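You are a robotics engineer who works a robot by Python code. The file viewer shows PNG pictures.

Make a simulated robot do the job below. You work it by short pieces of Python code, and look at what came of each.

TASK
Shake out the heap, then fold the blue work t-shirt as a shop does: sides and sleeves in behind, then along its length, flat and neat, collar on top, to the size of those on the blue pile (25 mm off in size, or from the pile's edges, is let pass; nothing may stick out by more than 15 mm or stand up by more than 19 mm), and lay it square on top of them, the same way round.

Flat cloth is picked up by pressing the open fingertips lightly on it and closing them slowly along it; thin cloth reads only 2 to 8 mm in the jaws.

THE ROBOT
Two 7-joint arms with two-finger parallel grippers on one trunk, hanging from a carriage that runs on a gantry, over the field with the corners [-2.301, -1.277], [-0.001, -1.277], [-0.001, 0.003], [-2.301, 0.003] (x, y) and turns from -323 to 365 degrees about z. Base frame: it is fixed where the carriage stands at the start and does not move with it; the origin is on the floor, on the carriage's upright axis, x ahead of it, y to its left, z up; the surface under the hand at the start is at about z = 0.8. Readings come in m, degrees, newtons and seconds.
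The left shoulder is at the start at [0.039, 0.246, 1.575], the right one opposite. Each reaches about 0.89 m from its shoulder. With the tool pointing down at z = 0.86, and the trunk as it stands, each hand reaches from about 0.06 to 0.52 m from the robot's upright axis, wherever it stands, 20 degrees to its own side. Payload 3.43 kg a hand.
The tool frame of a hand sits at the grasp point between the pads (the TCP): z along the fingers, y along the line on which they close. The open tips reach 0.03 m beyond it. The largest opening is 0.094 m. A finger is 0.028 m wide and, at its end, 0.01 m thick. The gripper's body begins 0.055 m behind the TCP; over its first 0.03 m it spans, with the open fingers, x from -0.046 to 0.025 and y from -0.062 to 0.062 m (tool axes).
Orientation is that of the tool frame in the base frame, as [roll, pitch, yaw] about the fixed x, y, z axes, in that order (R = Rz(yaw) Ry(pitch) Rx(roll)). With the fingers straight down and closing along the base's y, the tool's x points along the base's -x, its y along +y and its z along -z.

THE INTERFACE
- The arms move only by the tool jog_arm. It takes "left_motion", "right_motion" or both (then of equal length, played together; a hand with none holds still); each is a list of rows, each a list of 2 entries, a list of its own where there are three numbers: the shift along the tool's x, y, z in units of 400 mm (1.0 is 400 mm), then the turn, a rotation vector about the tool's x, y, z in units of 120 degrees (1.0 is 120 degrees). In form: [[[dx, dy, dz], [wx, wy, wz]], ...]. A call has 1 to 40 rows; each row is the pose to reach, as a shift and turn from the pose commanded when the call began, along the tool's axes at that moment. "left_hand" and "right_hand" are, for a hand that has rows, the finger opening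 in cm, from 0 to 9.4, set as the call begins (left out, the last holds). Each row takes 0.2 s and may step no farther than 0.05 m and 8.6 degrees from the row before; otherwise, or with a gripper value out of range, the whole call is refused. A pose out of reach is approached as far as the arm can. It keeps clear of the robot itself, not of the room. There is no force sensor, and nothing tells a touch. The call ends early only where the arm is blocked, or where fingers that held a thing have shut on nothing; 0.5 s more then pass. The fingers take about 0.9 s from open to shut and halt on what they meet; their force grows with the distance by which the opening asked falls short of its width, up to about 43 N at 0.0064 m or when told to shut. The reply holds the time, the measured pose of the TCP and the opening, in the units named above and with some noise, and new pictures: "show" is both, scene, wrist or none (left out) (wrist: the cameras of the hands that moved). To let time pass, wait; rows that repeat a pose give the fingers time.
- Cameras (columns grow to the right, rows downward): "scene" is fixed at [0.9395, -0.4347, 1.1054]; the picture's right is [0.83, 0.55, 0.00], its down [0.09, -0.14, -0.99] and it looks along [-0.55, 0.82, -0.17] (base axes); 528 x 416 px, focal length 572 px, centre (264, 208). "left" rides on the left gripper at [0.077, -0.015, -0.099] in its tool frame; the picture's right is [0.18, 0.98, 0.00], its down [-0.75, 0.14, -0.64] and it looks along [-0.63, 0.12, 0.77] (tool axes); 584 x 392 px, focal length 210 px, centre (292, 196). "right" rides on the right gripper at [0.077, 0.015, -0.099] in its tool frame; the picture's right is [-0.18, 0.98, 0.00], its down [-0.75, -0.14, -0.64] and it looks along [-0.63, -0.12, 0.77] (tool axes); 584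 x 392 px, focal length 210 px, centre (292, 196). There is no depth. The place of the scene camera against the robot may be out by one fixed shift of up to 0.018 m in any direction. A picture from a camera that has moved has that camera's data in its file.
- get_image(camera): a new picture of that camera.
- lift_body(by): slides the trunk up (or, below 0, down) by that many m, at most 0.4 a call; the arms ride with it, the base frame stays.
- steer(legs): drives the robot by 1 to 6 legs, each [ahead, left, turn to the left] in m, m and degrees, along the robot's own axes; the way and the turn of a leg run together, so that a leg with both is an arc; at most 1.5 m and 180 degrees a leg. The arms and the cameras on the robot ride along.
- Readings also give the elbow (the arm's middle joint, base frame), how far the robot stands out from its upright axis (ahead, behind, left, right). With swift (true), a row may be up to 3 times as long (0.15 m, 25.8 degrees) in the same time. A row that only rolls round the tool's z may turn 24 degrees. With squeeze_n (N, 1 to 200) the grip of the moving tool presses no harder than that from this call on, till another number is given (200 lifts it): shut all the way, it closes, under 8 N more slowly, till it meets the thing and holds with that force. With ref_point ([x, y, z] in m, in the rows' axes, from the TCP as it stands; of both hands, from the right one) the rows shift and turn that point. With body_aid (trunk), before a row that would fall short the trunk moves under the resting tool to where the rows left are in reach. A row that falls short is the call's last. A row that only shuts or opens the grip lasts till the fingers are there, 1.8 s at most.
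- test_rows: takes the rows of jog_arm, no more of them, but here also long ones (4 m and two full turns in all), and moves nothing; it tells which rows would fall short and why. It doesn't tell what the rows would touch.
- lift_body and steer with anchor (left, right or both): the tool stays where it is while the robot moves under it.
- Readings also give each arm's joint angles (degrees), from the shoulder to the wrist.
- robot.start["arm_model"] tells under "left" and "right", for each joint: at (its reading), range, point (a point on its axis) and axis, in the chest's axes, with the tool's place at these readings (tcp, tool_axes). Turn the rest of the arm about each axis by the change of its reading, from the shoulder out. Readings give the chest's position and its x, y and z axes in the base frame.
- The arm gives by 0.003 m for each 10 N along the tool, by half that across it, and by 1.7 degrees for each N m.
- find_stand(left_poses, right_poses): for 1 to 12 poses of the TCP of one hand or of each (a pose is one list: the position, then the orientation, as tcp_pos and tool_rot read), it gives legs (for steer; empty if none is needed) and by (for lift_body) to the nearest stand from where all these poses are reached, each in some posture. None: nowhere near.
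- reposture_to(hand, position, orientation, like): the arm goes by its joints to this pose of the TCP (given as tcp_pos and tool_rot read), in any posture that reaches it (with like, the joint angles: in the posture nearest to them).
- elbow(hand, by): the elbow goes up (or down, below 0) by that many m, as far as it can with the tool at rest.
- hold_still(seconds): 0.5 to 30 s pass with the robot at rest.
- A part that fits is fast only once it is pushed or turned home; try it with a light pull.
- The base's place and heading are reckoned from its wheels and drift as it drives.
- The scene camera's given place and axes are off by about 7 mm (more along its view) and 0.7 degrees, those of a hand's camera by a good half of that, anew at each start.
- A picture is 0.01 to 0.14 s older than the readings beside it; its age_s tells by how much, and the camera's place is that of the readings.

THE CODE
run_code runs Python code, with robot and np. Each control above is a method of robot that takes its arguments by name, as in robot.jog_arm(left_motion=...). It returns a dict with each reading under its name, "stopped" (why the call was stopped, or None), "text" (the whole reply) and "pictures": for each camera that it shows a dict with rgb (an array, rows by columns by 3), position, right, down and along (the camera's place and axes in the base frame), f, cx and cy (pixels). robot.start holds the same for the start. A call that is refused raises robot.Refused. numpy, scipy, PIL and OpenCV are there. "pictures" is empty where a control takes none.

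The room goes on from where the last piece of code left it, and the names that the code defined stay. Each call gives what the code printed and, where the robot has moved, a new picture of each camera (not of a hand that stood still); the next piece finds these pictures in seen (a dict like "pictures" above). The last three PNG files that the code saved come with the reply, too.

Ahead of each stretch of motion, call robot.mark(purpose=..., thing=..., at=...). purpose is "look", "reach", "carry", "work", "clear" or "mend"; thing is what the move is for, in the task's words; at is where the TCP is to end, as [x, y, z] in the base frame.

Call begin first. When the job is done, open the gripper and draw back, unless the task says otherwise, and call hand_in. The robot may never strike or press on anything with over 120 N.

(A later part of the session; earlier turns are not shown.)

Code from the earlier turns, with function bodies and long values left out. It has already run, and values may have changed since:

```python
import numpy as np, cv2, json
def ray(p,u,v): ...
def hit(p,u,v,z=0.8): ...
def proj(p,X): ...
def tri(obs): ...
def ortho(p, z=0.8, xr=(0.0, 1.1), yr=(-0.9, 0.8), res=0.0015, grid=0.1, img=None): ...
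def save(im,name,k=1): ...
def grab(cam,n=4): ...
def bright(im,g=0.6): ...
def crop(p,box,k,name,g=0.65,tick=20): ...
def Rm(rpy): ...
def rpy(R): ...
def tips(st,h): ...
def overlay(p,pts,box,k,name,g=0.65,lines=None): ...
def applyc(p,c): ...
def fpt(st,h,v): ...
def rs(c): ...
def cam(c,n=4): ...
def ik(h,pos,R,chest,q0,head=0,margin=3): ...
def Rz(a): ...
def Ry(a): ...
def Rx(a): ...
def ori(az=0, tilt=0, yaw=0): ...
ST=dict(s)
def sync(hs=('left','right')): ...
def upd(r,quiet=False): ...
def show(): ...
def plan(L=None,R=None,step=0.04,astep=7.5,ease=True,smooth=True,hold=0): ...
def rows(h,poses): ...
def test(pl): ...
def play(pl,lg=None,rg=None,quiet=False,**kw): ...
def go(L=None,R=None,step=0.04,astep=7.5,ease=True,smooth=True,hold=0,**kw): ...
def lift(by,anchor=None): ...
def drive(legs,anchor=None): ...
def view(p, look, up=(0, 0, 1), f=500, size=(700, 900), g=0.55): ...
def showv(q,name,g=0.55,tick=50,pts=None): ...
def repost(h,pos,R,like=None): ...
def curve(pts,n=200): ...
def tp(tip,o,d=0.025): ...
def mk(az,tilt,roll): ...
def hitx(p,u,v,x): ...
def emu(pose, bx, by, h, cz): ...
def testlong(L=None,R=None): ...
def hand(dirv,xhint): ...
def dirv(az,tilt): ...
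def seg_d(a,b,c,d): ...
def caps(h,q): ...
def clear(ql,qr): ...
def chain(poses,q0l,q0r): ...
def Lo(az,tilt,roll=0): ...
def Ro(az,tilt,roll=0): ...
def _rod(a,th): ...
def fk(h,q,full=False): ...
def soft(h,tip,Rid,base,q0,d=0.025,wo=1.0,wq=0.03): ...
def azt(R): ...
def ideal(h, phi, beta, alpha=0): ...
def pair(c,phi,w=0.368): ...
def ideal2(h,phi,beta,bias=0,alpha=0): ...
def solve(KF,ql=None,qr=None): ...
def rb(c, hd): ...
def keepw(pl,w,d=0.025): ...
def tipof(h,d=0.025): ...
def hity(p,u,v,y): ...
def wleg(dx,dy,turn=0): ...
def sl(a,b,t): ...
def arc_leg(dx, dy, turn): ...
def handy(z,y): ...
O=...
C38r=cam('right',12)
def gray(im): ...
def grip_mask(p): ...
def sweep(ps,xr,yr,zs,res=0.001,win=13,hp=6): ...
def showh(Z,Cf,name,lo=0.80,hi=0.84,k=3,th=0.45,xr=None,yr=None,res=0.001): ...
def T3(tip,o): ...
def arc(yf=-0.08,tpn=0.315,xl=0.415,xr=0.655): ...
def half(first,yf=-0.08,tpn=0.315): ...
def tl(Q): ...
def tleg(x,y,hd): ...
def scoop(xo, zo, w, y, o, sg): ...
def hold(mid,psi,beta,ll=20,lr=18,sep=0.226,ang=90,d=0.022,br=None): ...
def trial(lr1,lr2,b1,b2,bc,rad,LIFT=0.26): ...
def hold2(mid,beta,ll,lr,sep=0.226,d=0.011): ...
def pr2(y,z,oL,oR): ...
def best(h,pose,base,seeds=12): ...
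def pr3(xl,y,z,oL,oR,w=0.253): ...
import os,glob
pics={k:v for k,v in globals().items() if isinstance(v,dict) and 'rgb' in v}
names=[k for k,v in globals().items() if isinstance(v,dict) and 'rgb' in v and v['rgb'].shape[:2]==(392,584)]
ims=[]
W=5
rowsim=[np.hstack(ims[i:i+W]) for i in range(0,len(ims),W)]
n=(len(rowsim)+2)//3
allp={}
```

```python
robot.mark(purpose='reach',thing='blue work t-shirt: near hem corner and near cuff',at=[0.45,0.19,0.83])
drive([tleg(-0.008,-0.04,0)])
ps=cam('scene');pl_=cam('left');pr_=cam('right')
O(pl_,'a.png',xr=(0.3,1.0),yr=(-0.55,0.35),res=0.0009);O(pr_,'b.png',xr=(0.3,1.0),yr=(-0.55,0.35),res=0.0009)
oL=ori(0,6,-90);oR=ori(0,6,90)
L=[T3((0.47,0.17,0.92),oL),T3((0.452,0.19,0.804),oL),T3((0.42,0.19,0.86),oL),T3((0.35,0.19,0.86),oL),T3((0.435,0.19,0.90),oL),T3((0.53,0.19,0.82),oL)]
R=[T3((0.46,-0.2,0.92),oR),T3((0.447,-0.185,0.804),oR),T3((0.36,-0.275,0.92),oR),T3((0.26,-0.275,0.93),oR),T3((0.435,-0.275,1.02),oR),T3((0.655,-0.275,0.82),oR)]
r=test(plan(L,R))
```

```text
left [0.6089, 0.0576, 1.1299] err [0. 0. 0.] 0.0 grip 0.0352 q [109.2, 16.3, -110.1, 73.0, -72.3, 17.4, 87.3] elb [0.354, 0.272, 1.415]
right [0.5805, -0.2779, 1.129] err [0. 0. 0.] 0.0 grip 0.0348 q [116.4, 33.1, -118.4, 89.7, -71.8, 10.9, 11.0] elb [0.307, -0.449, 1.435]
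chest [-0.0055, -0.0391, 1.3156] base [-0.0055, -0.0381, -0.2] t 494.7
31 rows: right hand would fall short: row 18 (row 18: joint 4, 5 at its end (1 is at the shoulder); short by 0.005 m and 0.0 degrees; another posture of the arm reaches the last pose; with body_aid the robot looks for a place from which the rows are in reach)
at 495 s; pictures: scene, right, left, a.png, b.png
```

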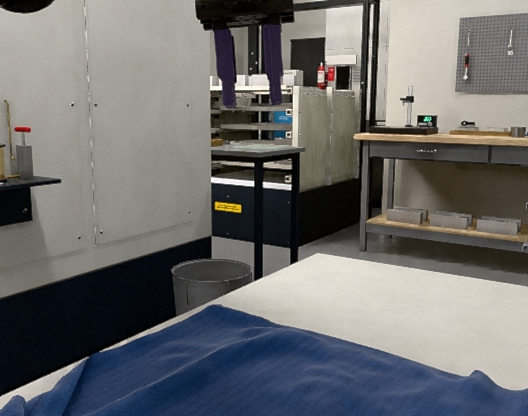

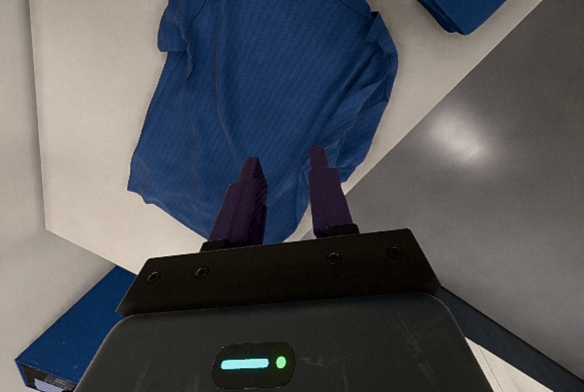

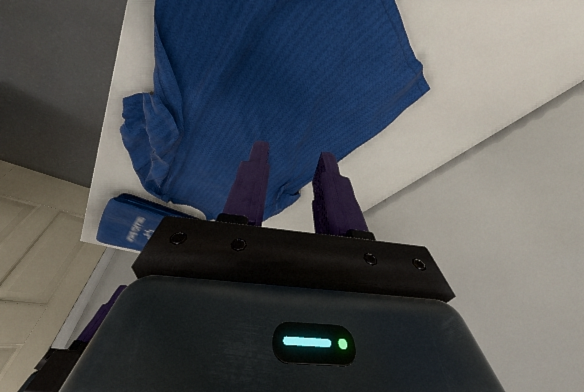

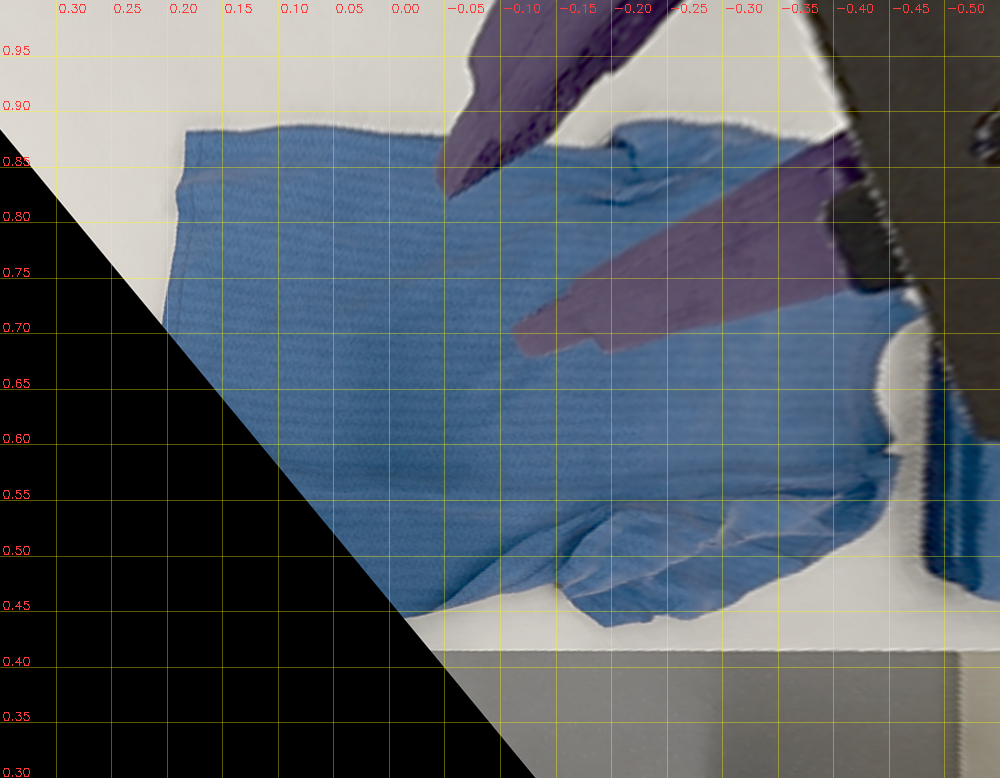

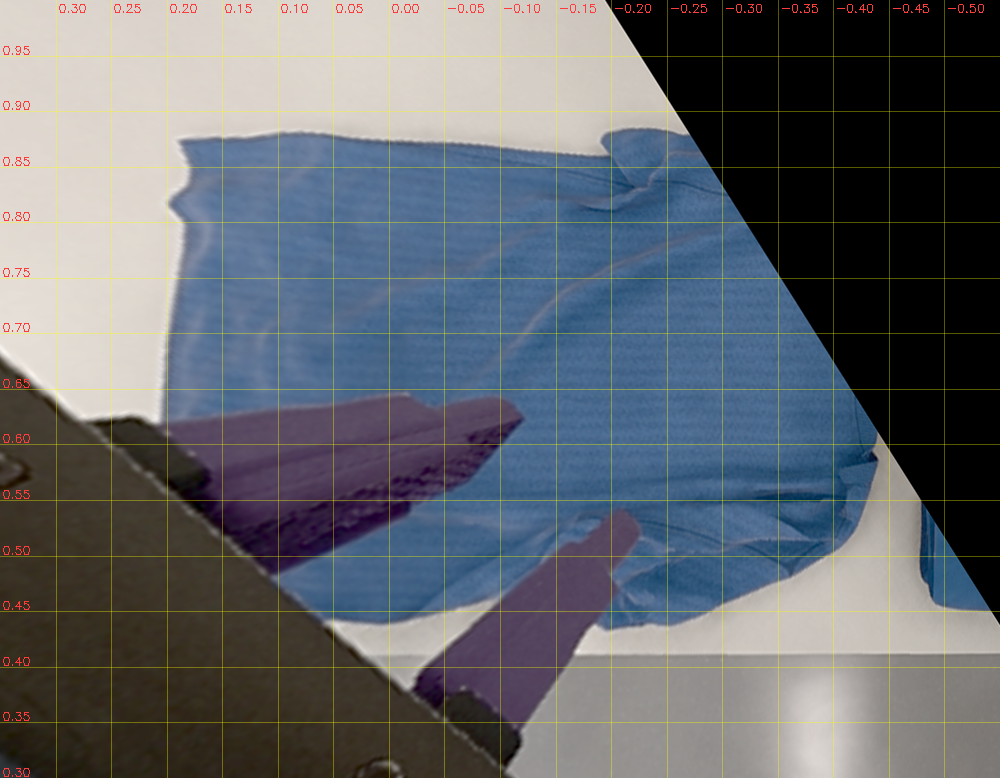

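```python
oL=ori(0,6,-90);oR=ori(0,6,90)
L=[T3((0.50,0.16,0.97),oL),T3((0.452,0.19,0.875),oL)]
R=[T3((0.48,-0.21,0.97),oR),T3((0.447,-0.185,0.885),oR)]
pl=plan(L,R);r=test(pl)
if 'every row' in r['text']:
    play(pl,lg=4.2,rg=4.2)
    pl_=cam('left');pr_=cam('right')
    O(pl_,'a.png',xr=(0.38,0.62),yr=(0.0,0.28),res=0.0003,grid=0.02,z=0.804);O(pr_,'b.png',xr=(0.38,0.62),yr=(-0.32,-0.04),res=0.0003,grid=0.02,z=0.806)
    save(bright(pr_['rgb'],0.55),'c.png',2)
```

```text
10 rows: every row is in reach
left [0.448, 0.1888, 0.9037] err [-0.9 -1.2 -1.1] 0.4 grip 0.0422 q [94.1, 40.8, -123.8, 106.5, -56.2, -10.5, 63.1] elb [0.309, 0.406, 1.318]
right [0.4437, -0.1865, 0.9143] err [-0.2 -1.5 -0.5] 0.3 grip 0.0418 q [91.3, 29.3, -117.2, 104.8, -62.4, -11.1, 73.7] elb [0.342, -0.429, 1.308]
chest [-0.0061, -0.0405, 1.3156] base [-0.0056, -0.0384, -0.2] t 497.2
at 497 s; pictures: scene, right, left, a.png, b.png, c.png
```

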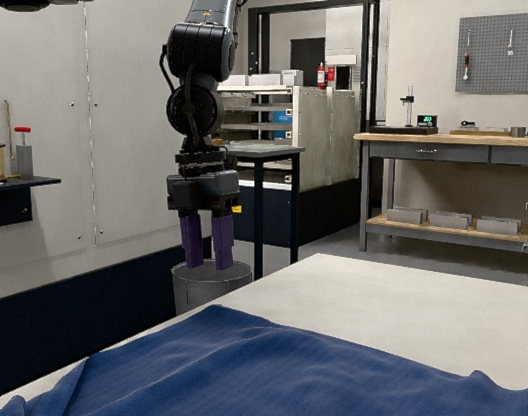

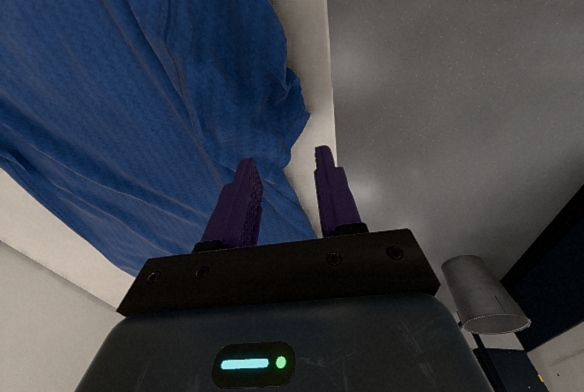

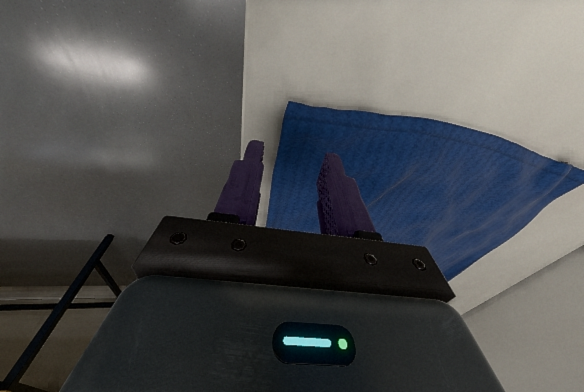

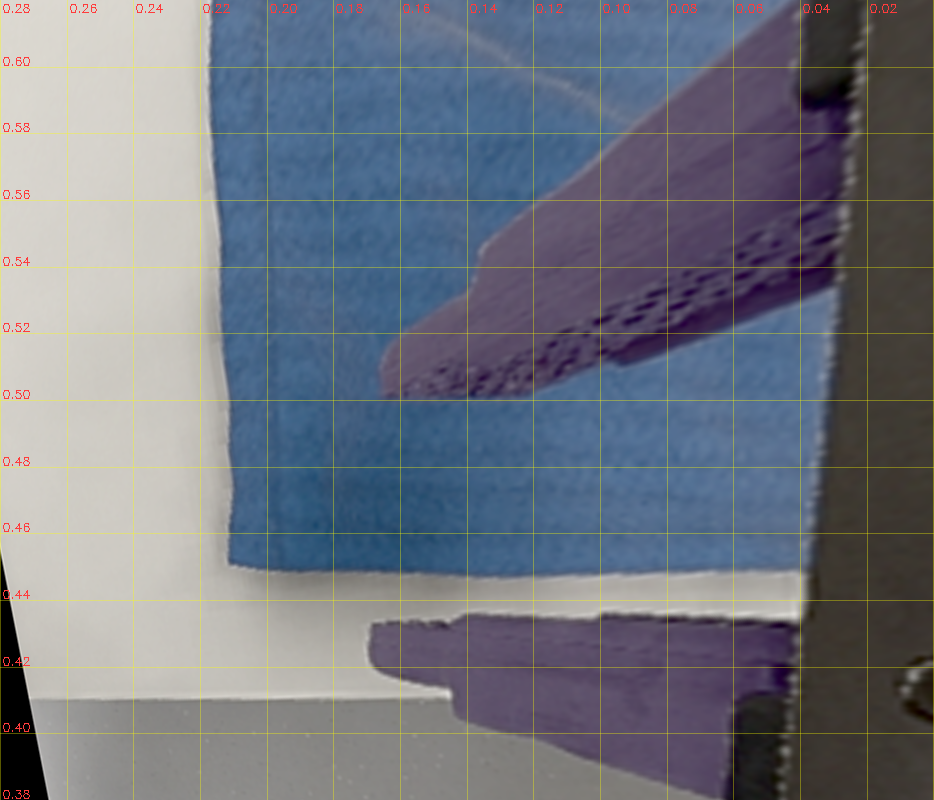

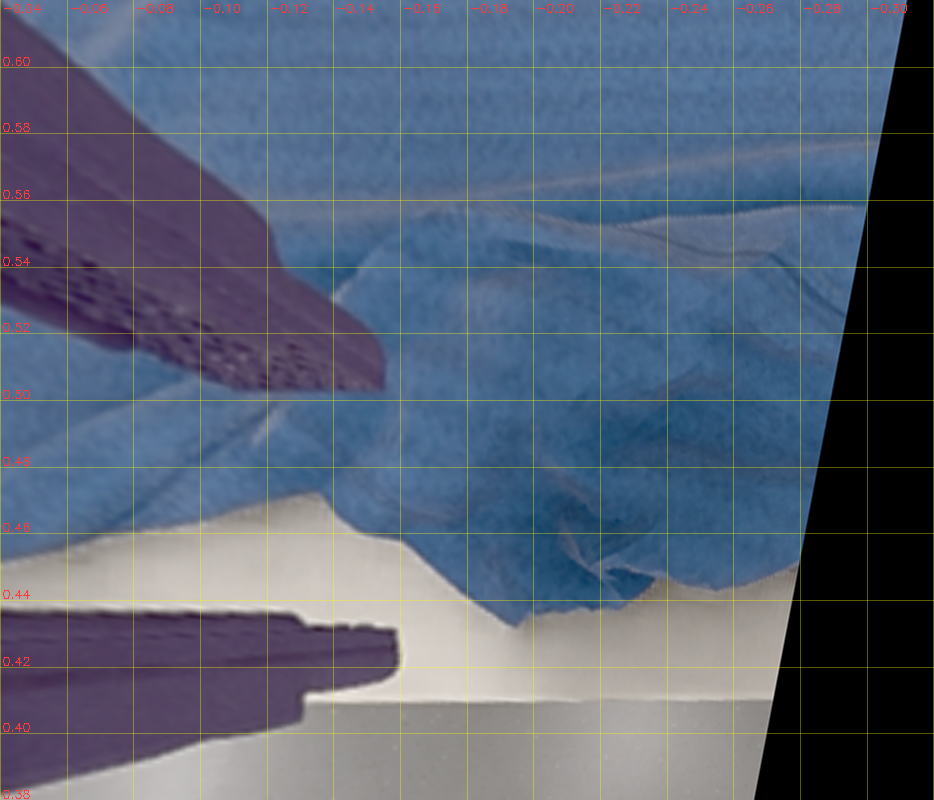

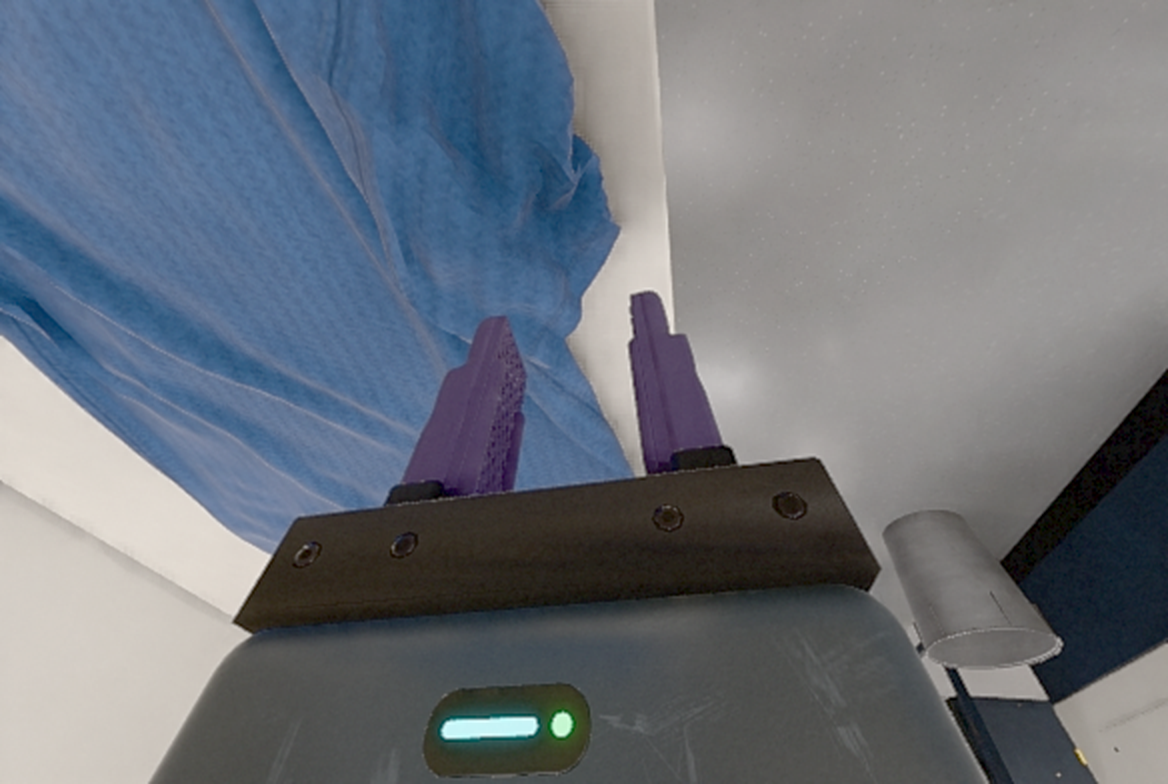

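```python
robot.mark(purpose='reach',thing='blue work t-shirt: near hem corner and near cuff',at=[0.456,0.195,0.834])
def sc2(w): 
    return scoop(0.459-w/2,0.802,w,0.195,oL,1),scoop(0.445-w/2,0.802,w,-0.183,oR,1)
a,b=sc2(0.042)
go([a],[b],step=0.02,quiet=True)
for w,g in((0.026,2.6),(0.013,1.3),(0.004,0)):
    a,b=sc2(w);go([a],[b],hold=1 if g else 3,lg=g,rg=g,quiet=True);print(ST['left_grip_width'],ST['right_grip_width'])
show()
pl_=cam('left');pr_=cam('right')
save(np.vstack([bright(pl_['rgb'],0.55)[:260],bright(pr_['rgb'],0.55)[:260]]),'a.png',2)
```

```text
0.0264 0.0257
0.0119 0.0112
0.0031 0.0035
left [0.4556, 0.1934, 0.8325] err [-0.3 -1.6  0.5] 0.3 grip 0.0031 q [85.1, 37.6, -125.0, 96.9, -49.1, -13.1, 57.4] elb [0.317, 0.391, 1.273]
right [0.4423, -0.1847, 0.8319] err [ 0.4 -1.7 -0.1] 0.2 grip 0.0035 q [82.6, 25.6, -121.2, 95.7, -54.2, -15.3, 68.4] elb [0.345, -0.41, 1.258]
chest [-0.0057, -0.0404, 1.3151] base [-0.0056, -0.0384, -0.2] t 511.2
at 511 s; pictures: scene, right, left, a.png
```

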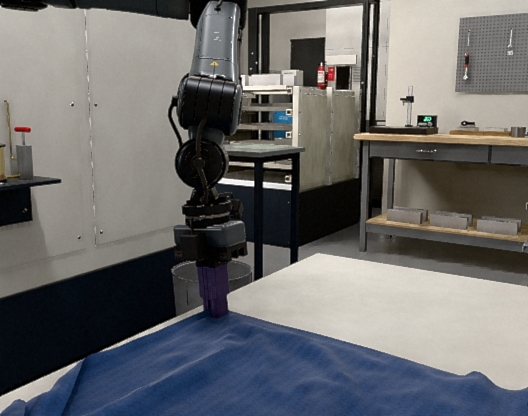

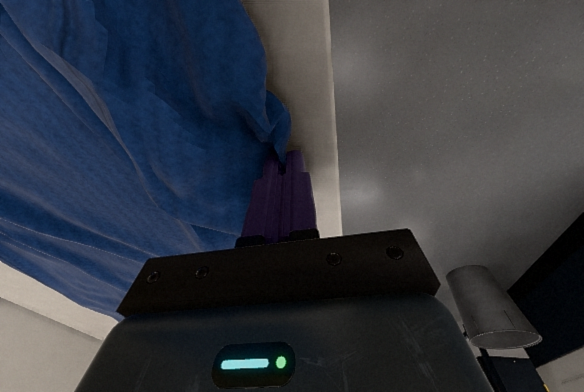

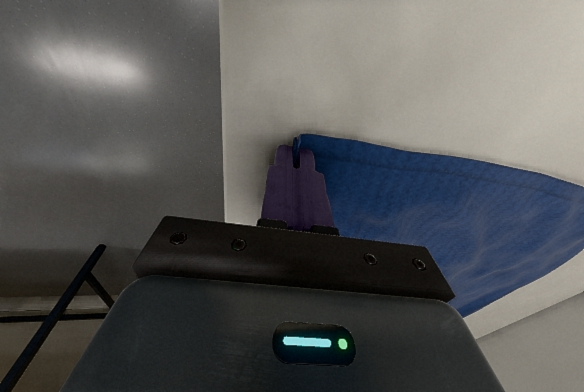

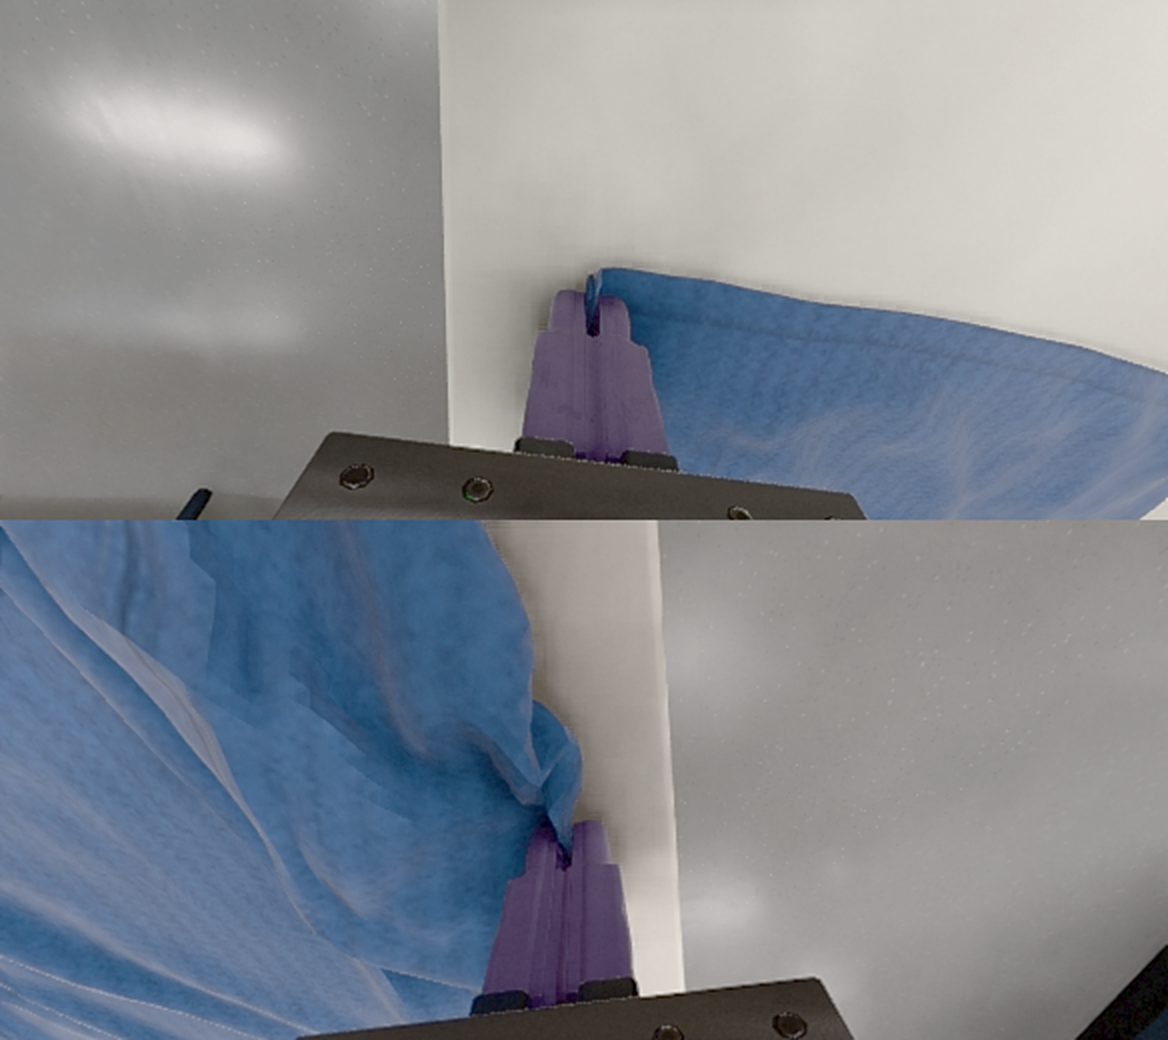

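```python
robot.mark(purpose='work',thing='blue work t-shirt: draw the near side straight',at=[0.385,0.195,0.895])
oR2=ori(0,0,90)
L=[T3((0.452,0.195,0.835),oL),T3((0.43,0.195,0.86),oL),T3((0.385,0.195,0.865),oL)]
R=[T3((0.435,-0.195,0.86),oR),T3((0.375,-0.26,0.915),ori(0,3,90)),T3((0.295,-0.275,0.915),oR2)]
pl=plan(L,R,step=0.022,astep=5);r=test(pl)
if 'every row' in r['text']:
    play(pl)
    ps=cam('scene');pl_=cam('left');pr_=cam('right')
    O(pl_,'a.png',xr=(0.2,1.0),yr=(-0.55,0.35),res=0.0009);O(pr_,'b.png',xr=(0.2,1.0),yr=(-0.55,0.35),res=0.0009);O(ps,'c.png',xr=(0.2,1.0),yr=(-0.25,0.35),res=0.001)
```

```text
13 rows: every row is in reach
left [0.3809, 0.1935, 0.8948] err [-1.  -1.5 -0. ] 0.3 grip 0.0031 q [90.9, 46.8, -123.1, 118.2, -57.8, -19.5, 66.9] elb [0.287, 0.434, 1.302]
right [0.2946, -0.2767, 0.9452] err [-0.4 -1.7  0.2] 0.3 grip 0.0035 q [96.0, 51.8, -121.8, 134.9, -67.6, -16.3, 78.8] elb [0.264, -0.537, 1.323]
chest [-0.0058, -0.0403, 1.3154] base [-0.0056, -0.0384, -0.2] t 514.3
at 515 s; pictures: scene, right, left, a.png, b.png, c.png
```

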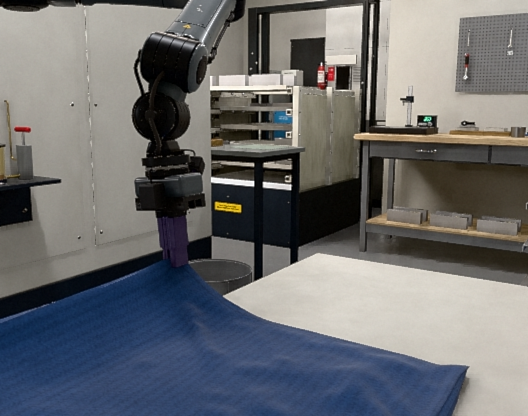

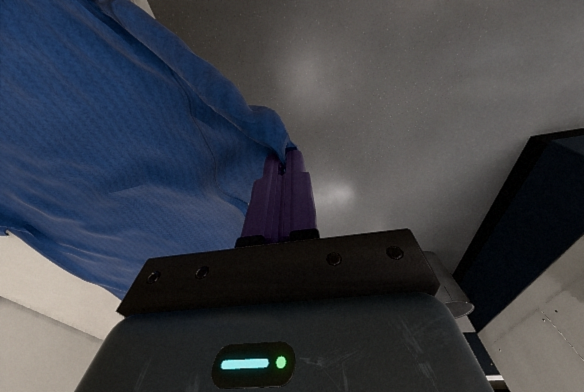

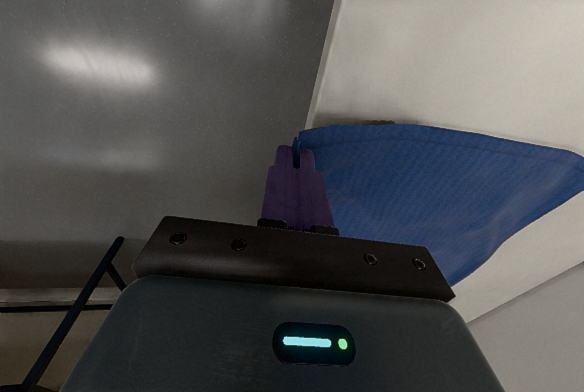

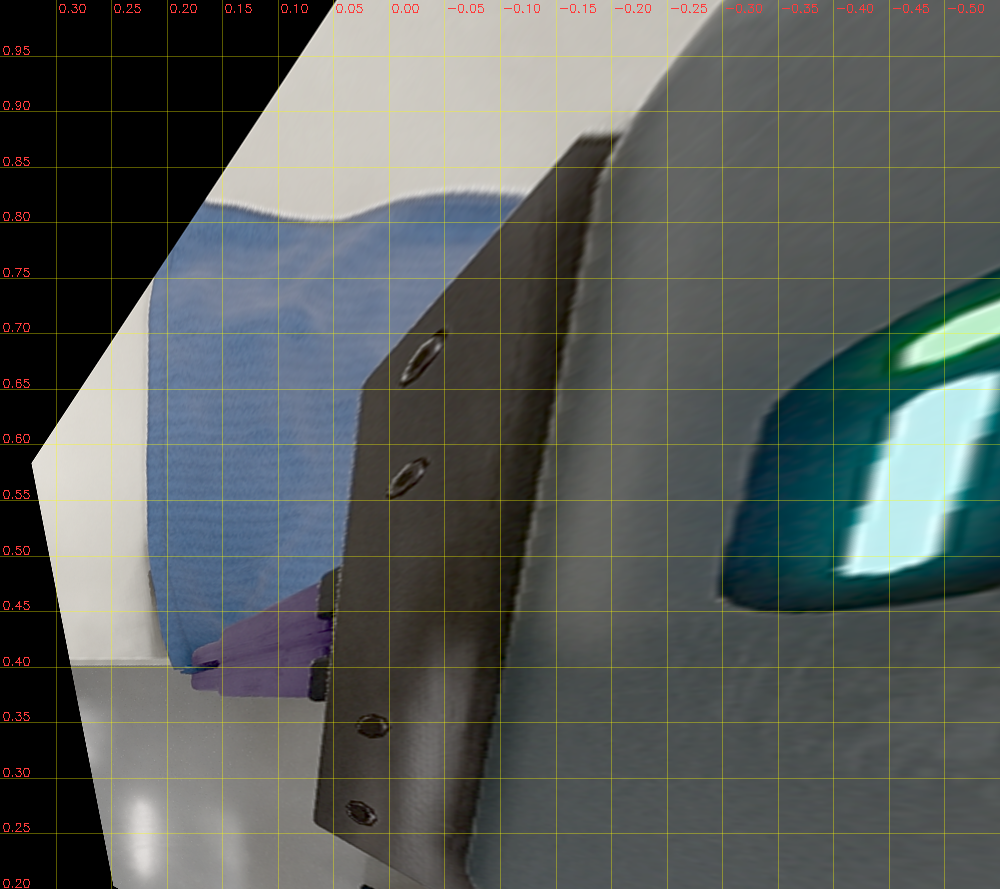

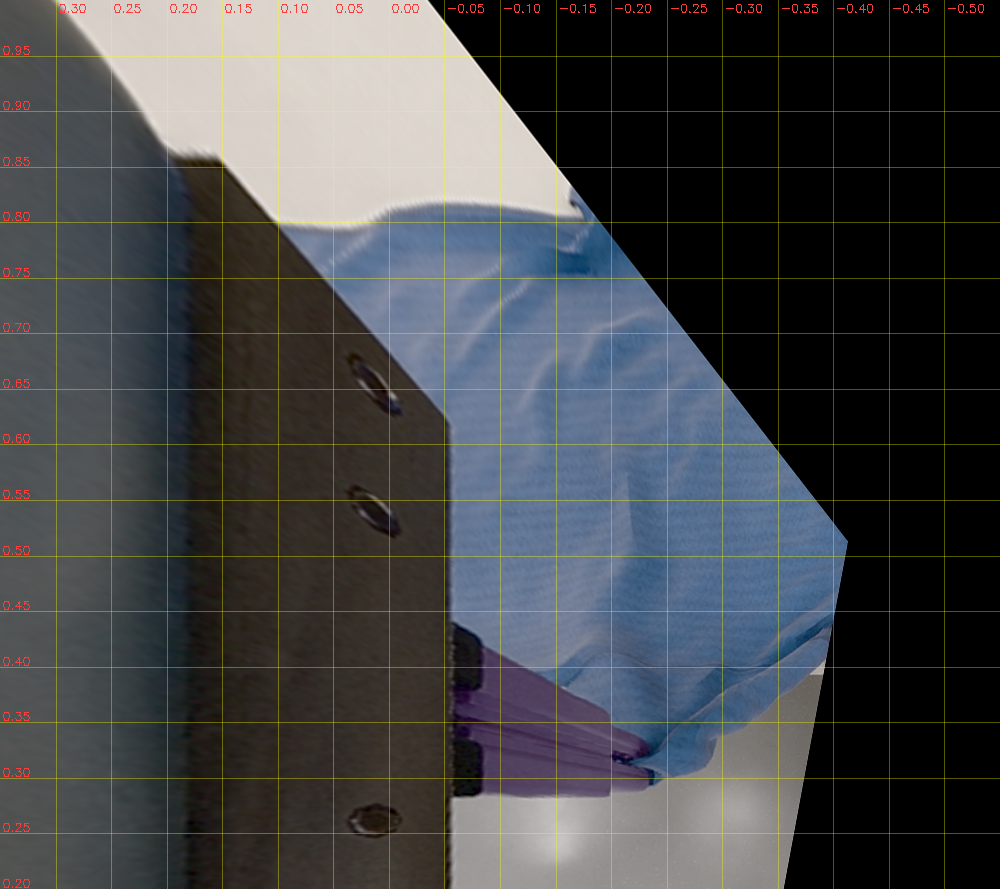

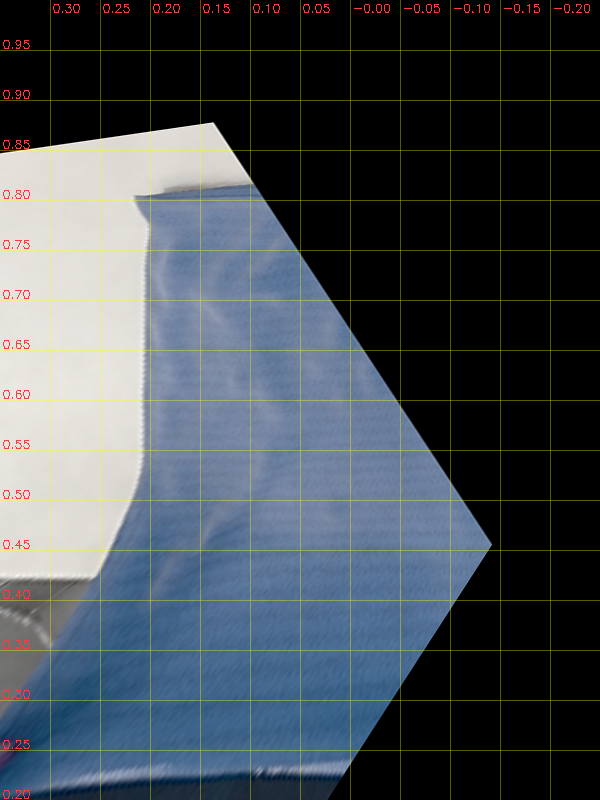

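```python
crop(pr_,(60,0,340,240),4,'a.png',g=0.5)
crop(ps,(0,240,528,416),2.5,'b.png',g=0.5)
```

```text
at 515 s; pictures: a.png, b.png
```

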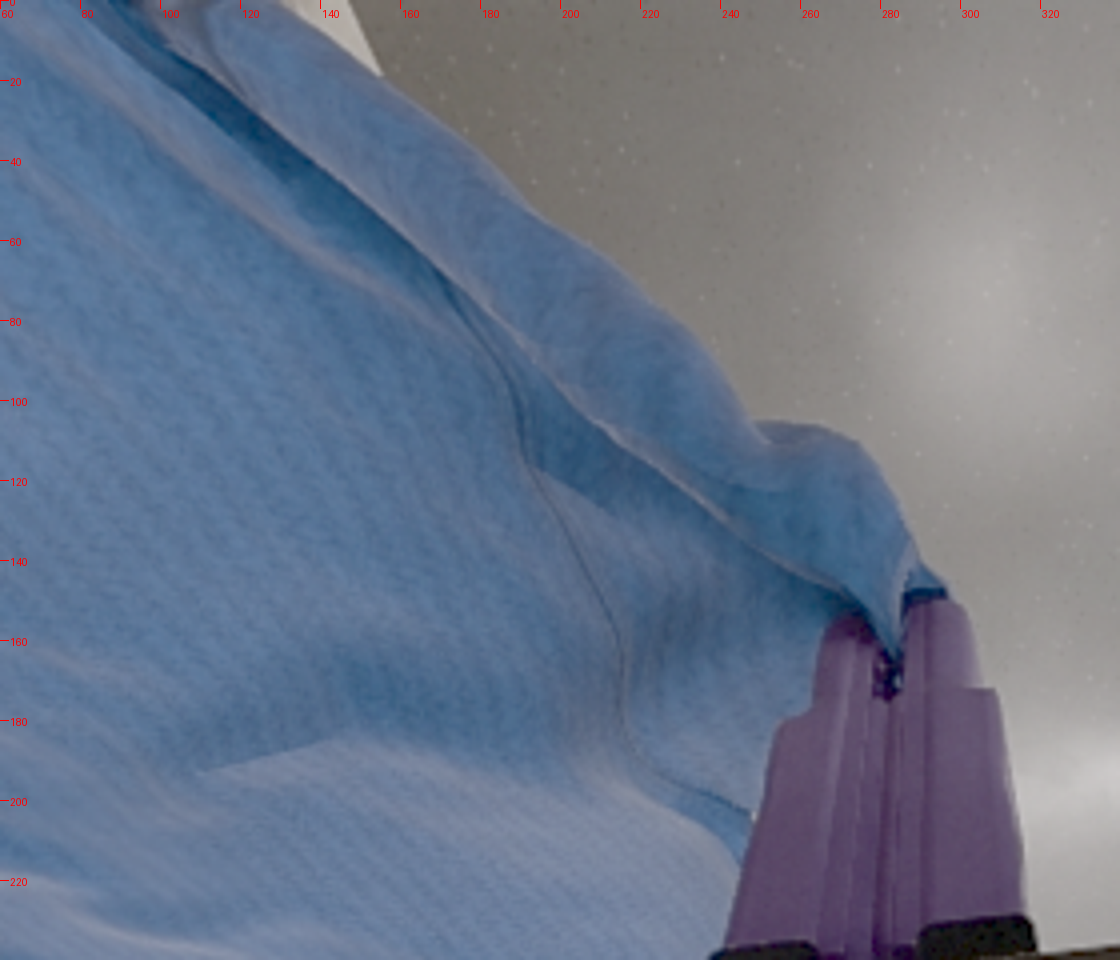

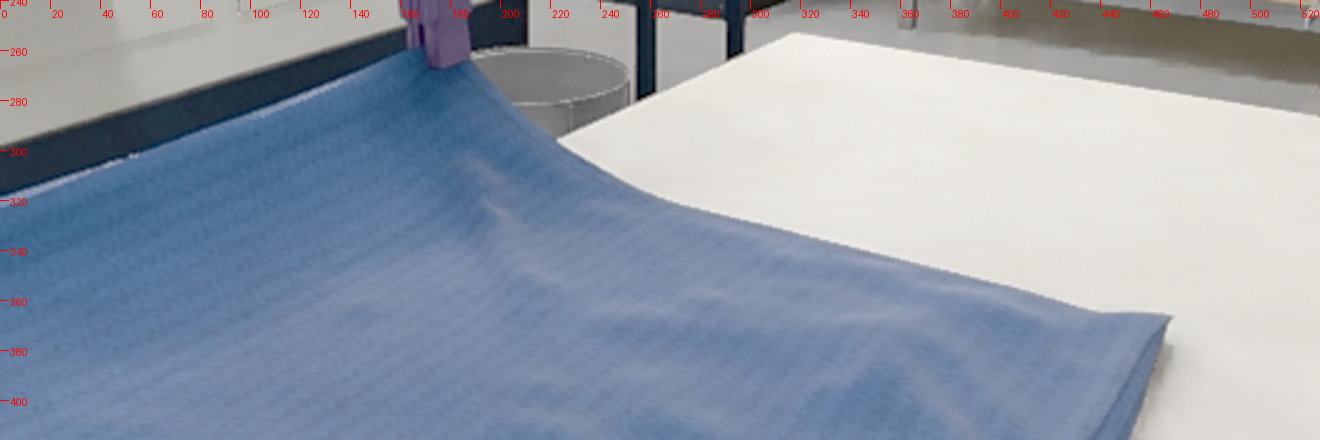

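```python
robot.mark(purpose='work',thing='blue work t-shirt: fold the near side and sleeve in behind',at=[0.52,0.195,0.845])
L=[T3((0.405,0.195,0.88),ori(0,2,-90)),T3((0.437,0.195,0.886),ori(180,6,-90)),T3((0.473,0.195,0.855),ori(180,16,-90)),T3((0.508,0.195,0.821),ori(180,25,-90))]
R=[T3((0.365,-0.275,0.972),ori(0,0,88)),T3((0.44,-0.275,0.99),ori(170,5,82)),T3((0.535,-0.275,0.90),ori(165,15,76)),T3((0.612,-0.275,0.826),ori(160,25,70))]
pl=plan(L,R,step=0.025,astep=5);r=test(pl)
print(max(np.linalg.norm(a[0]+a[1][:,2]*.03-b[0]-b[1][:,2]*.03) for a,b in zip(pl['left'],pl['right'])))
if 'every row' in r['text']:
    play(pl)
    ps=cam('scene');pl_=cam('left');pr_=cam('right')
    O(pl_,'a.png',xr=(0.3,0.9),yr=(-0.2,0.3),res=0.0006);O(pr_,'b.png',xr=(0.3,0.9),yr=(-0.5,0.1),res=0.0006);O(ps,'c.png',xr=(0.3,0.9),yr=(-0.25,0.35),res=0.001)
```

```text
18 rows: right hand would fall short: row 16, 17, 18 (row 16: joint 3 at its end (1 is at the shoulder); short by 0.022 m and 2.0 degrees; the last pose is in reach with the trunk moved by -0.1 m; with body_aid the robot looks for a place from which the rows are in reach)
0.48139484833138796
at 515 s; pictures: scene
```

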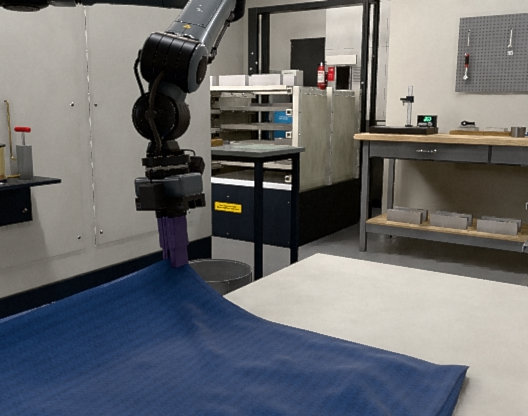

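```python
for tb in (16,12,8):
    R=[T3((0.365,-0.275,0.972),ori(0,0,88)),T3((0.44,-0.275,0.99),ori(170,3,82)),T3((0.535,-0.275,0.90),ori(165,tb*0.6,76)),T3((0.612,-0.275,0.826),ori(160,tb,70))]
    pl=plan(L,R,step=0.025,astep=5);r=test(pl)
    if 'every row' in r['text']: break
if 'every row' in r['text']:
    print(tb);play(pl)
    ps=cam('scene');pl_=cam('left');pr_=cam('right')
    O(pl_,'a.png',xr=(0.3,0.9),yr=(-0.2,0.3),res=0.0006);O(pr_,'b.png',xr=(0.3,0.9),yr=(-0.5,0.1),res=0.0006);O(ps,'c.png',xr=(0.3,0.9),yr=(-0.25,0.35),res=0.001)
```

```text
18 rows: right hand would fall short: row 17, 18 (row 17: joint 3 at its end (1 is at the shoulder); short by 0.013 m and 1.0 degrees; another posture of the arm reaches the last pose; with body_aid the robot looks for a place from which the rows are in reach)
18 rows: right hand would fall short: row 18 (row 18: joint 3 at its end (1 is at the shoulder); short by 0.01 m and 1.0 degrees; another posture of the arm reaches the last pose; with body_aid the robot looks for a place from which the rows are in reach)
18 rows: every row is in reach
8
left [0.5202, 0.1933, 0.848] err [-0.5 -1.7 -0.2] 0.4 grip 0.0031 q [79.8, 6.1, -137.0, 36.8, -72.4, 44.6, 32.0] elb [0.365, 0.22, 1.232]
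right [0.6159, -0.2778, 0.8558] err [-0.  -1.4  0.1] 0.5 grip 0.0033 q [77.5, 1.9, -139.5, 20.9, -59.7, 44.6, 53.3] elb [0.359, -0.279, 1.218]
chest [-0.0059, -0.0405, 1.3151] base [-0.0056, -0.0384, -0.2] t 518.7
at 519 s; pictures: scene, right, left, a.png, b.png, c.png
```

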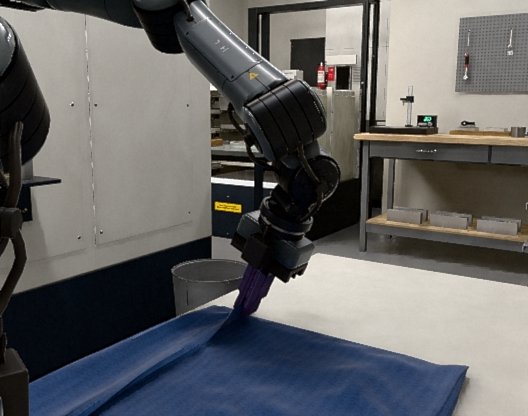

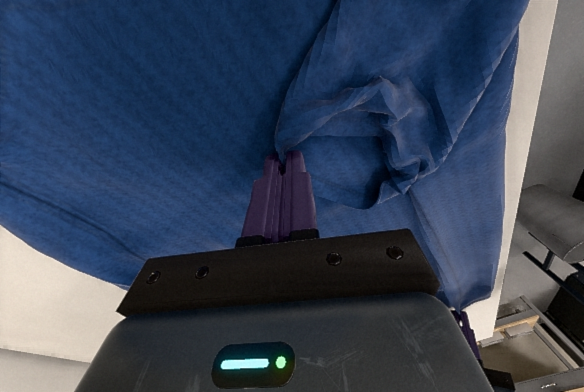

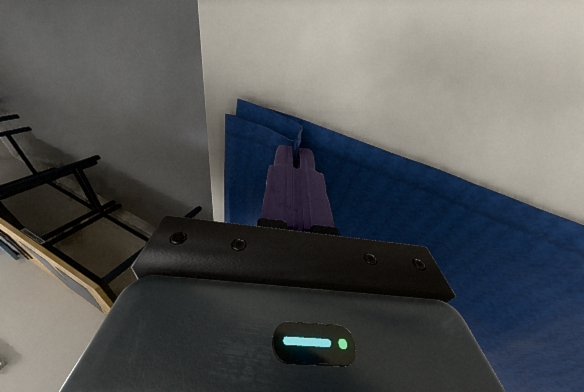

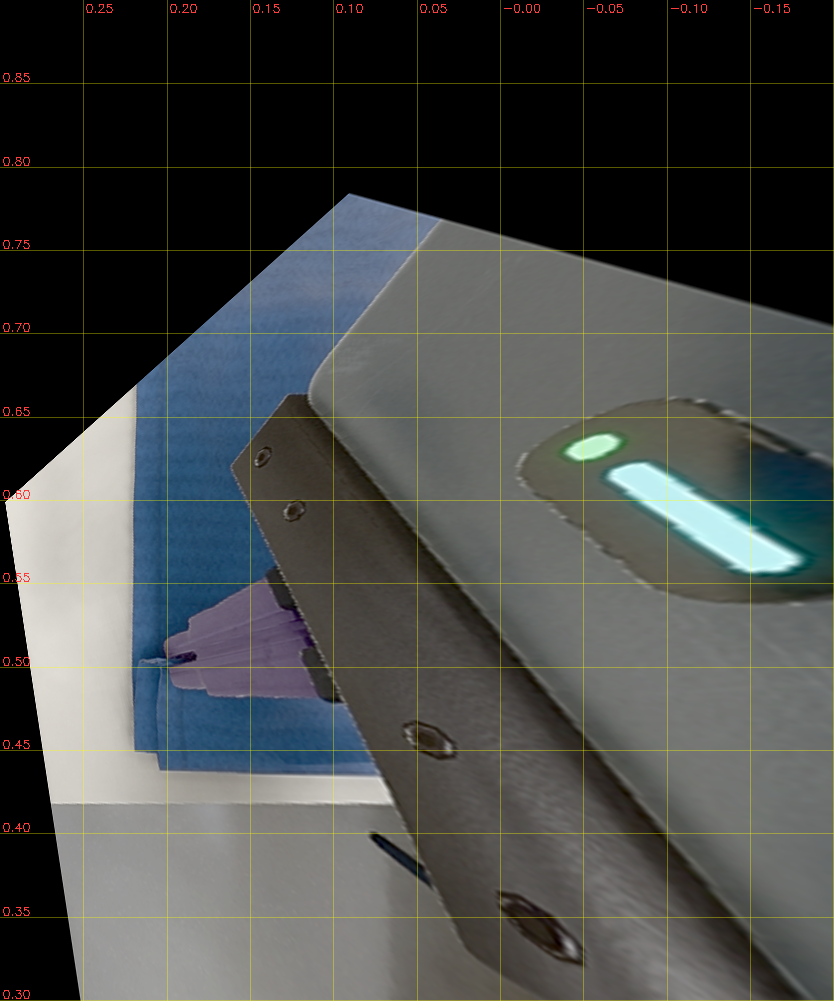

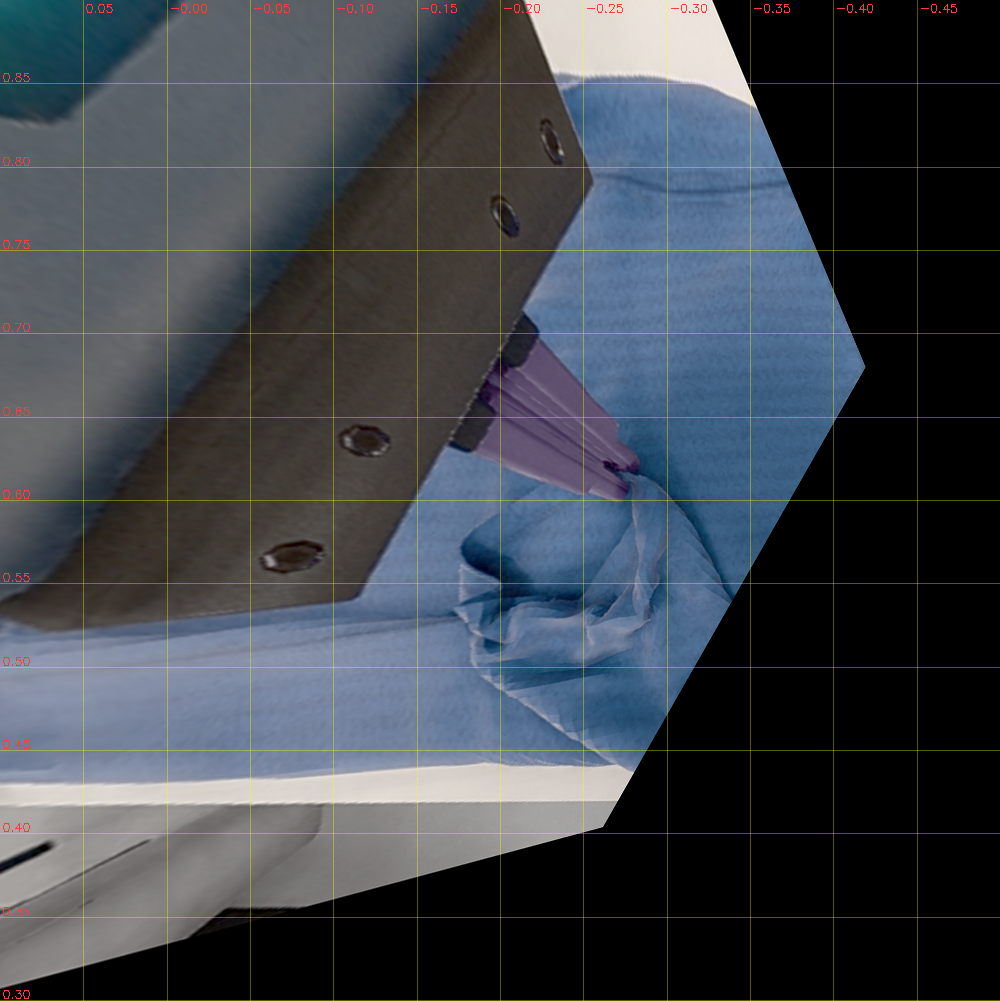

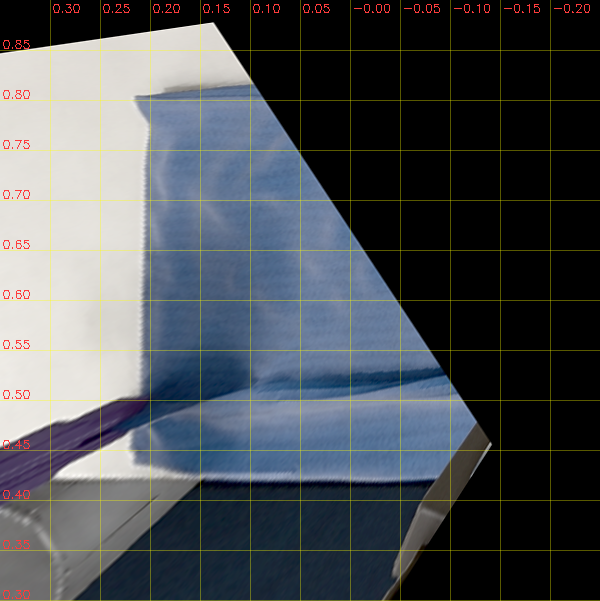

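```python
pr_=cam('right',8)
crop(pr_,(250,0,540,260),3.6,'a.png',g=0.5)
O(pr_,'b.png',xr=(0.40,0.66),yr=(-0.36,-0.10),res=0.00028,z=0.82,grid=0.02,g=0.5)
```

```text
at 519 s; pictures: a.png, b.png
```

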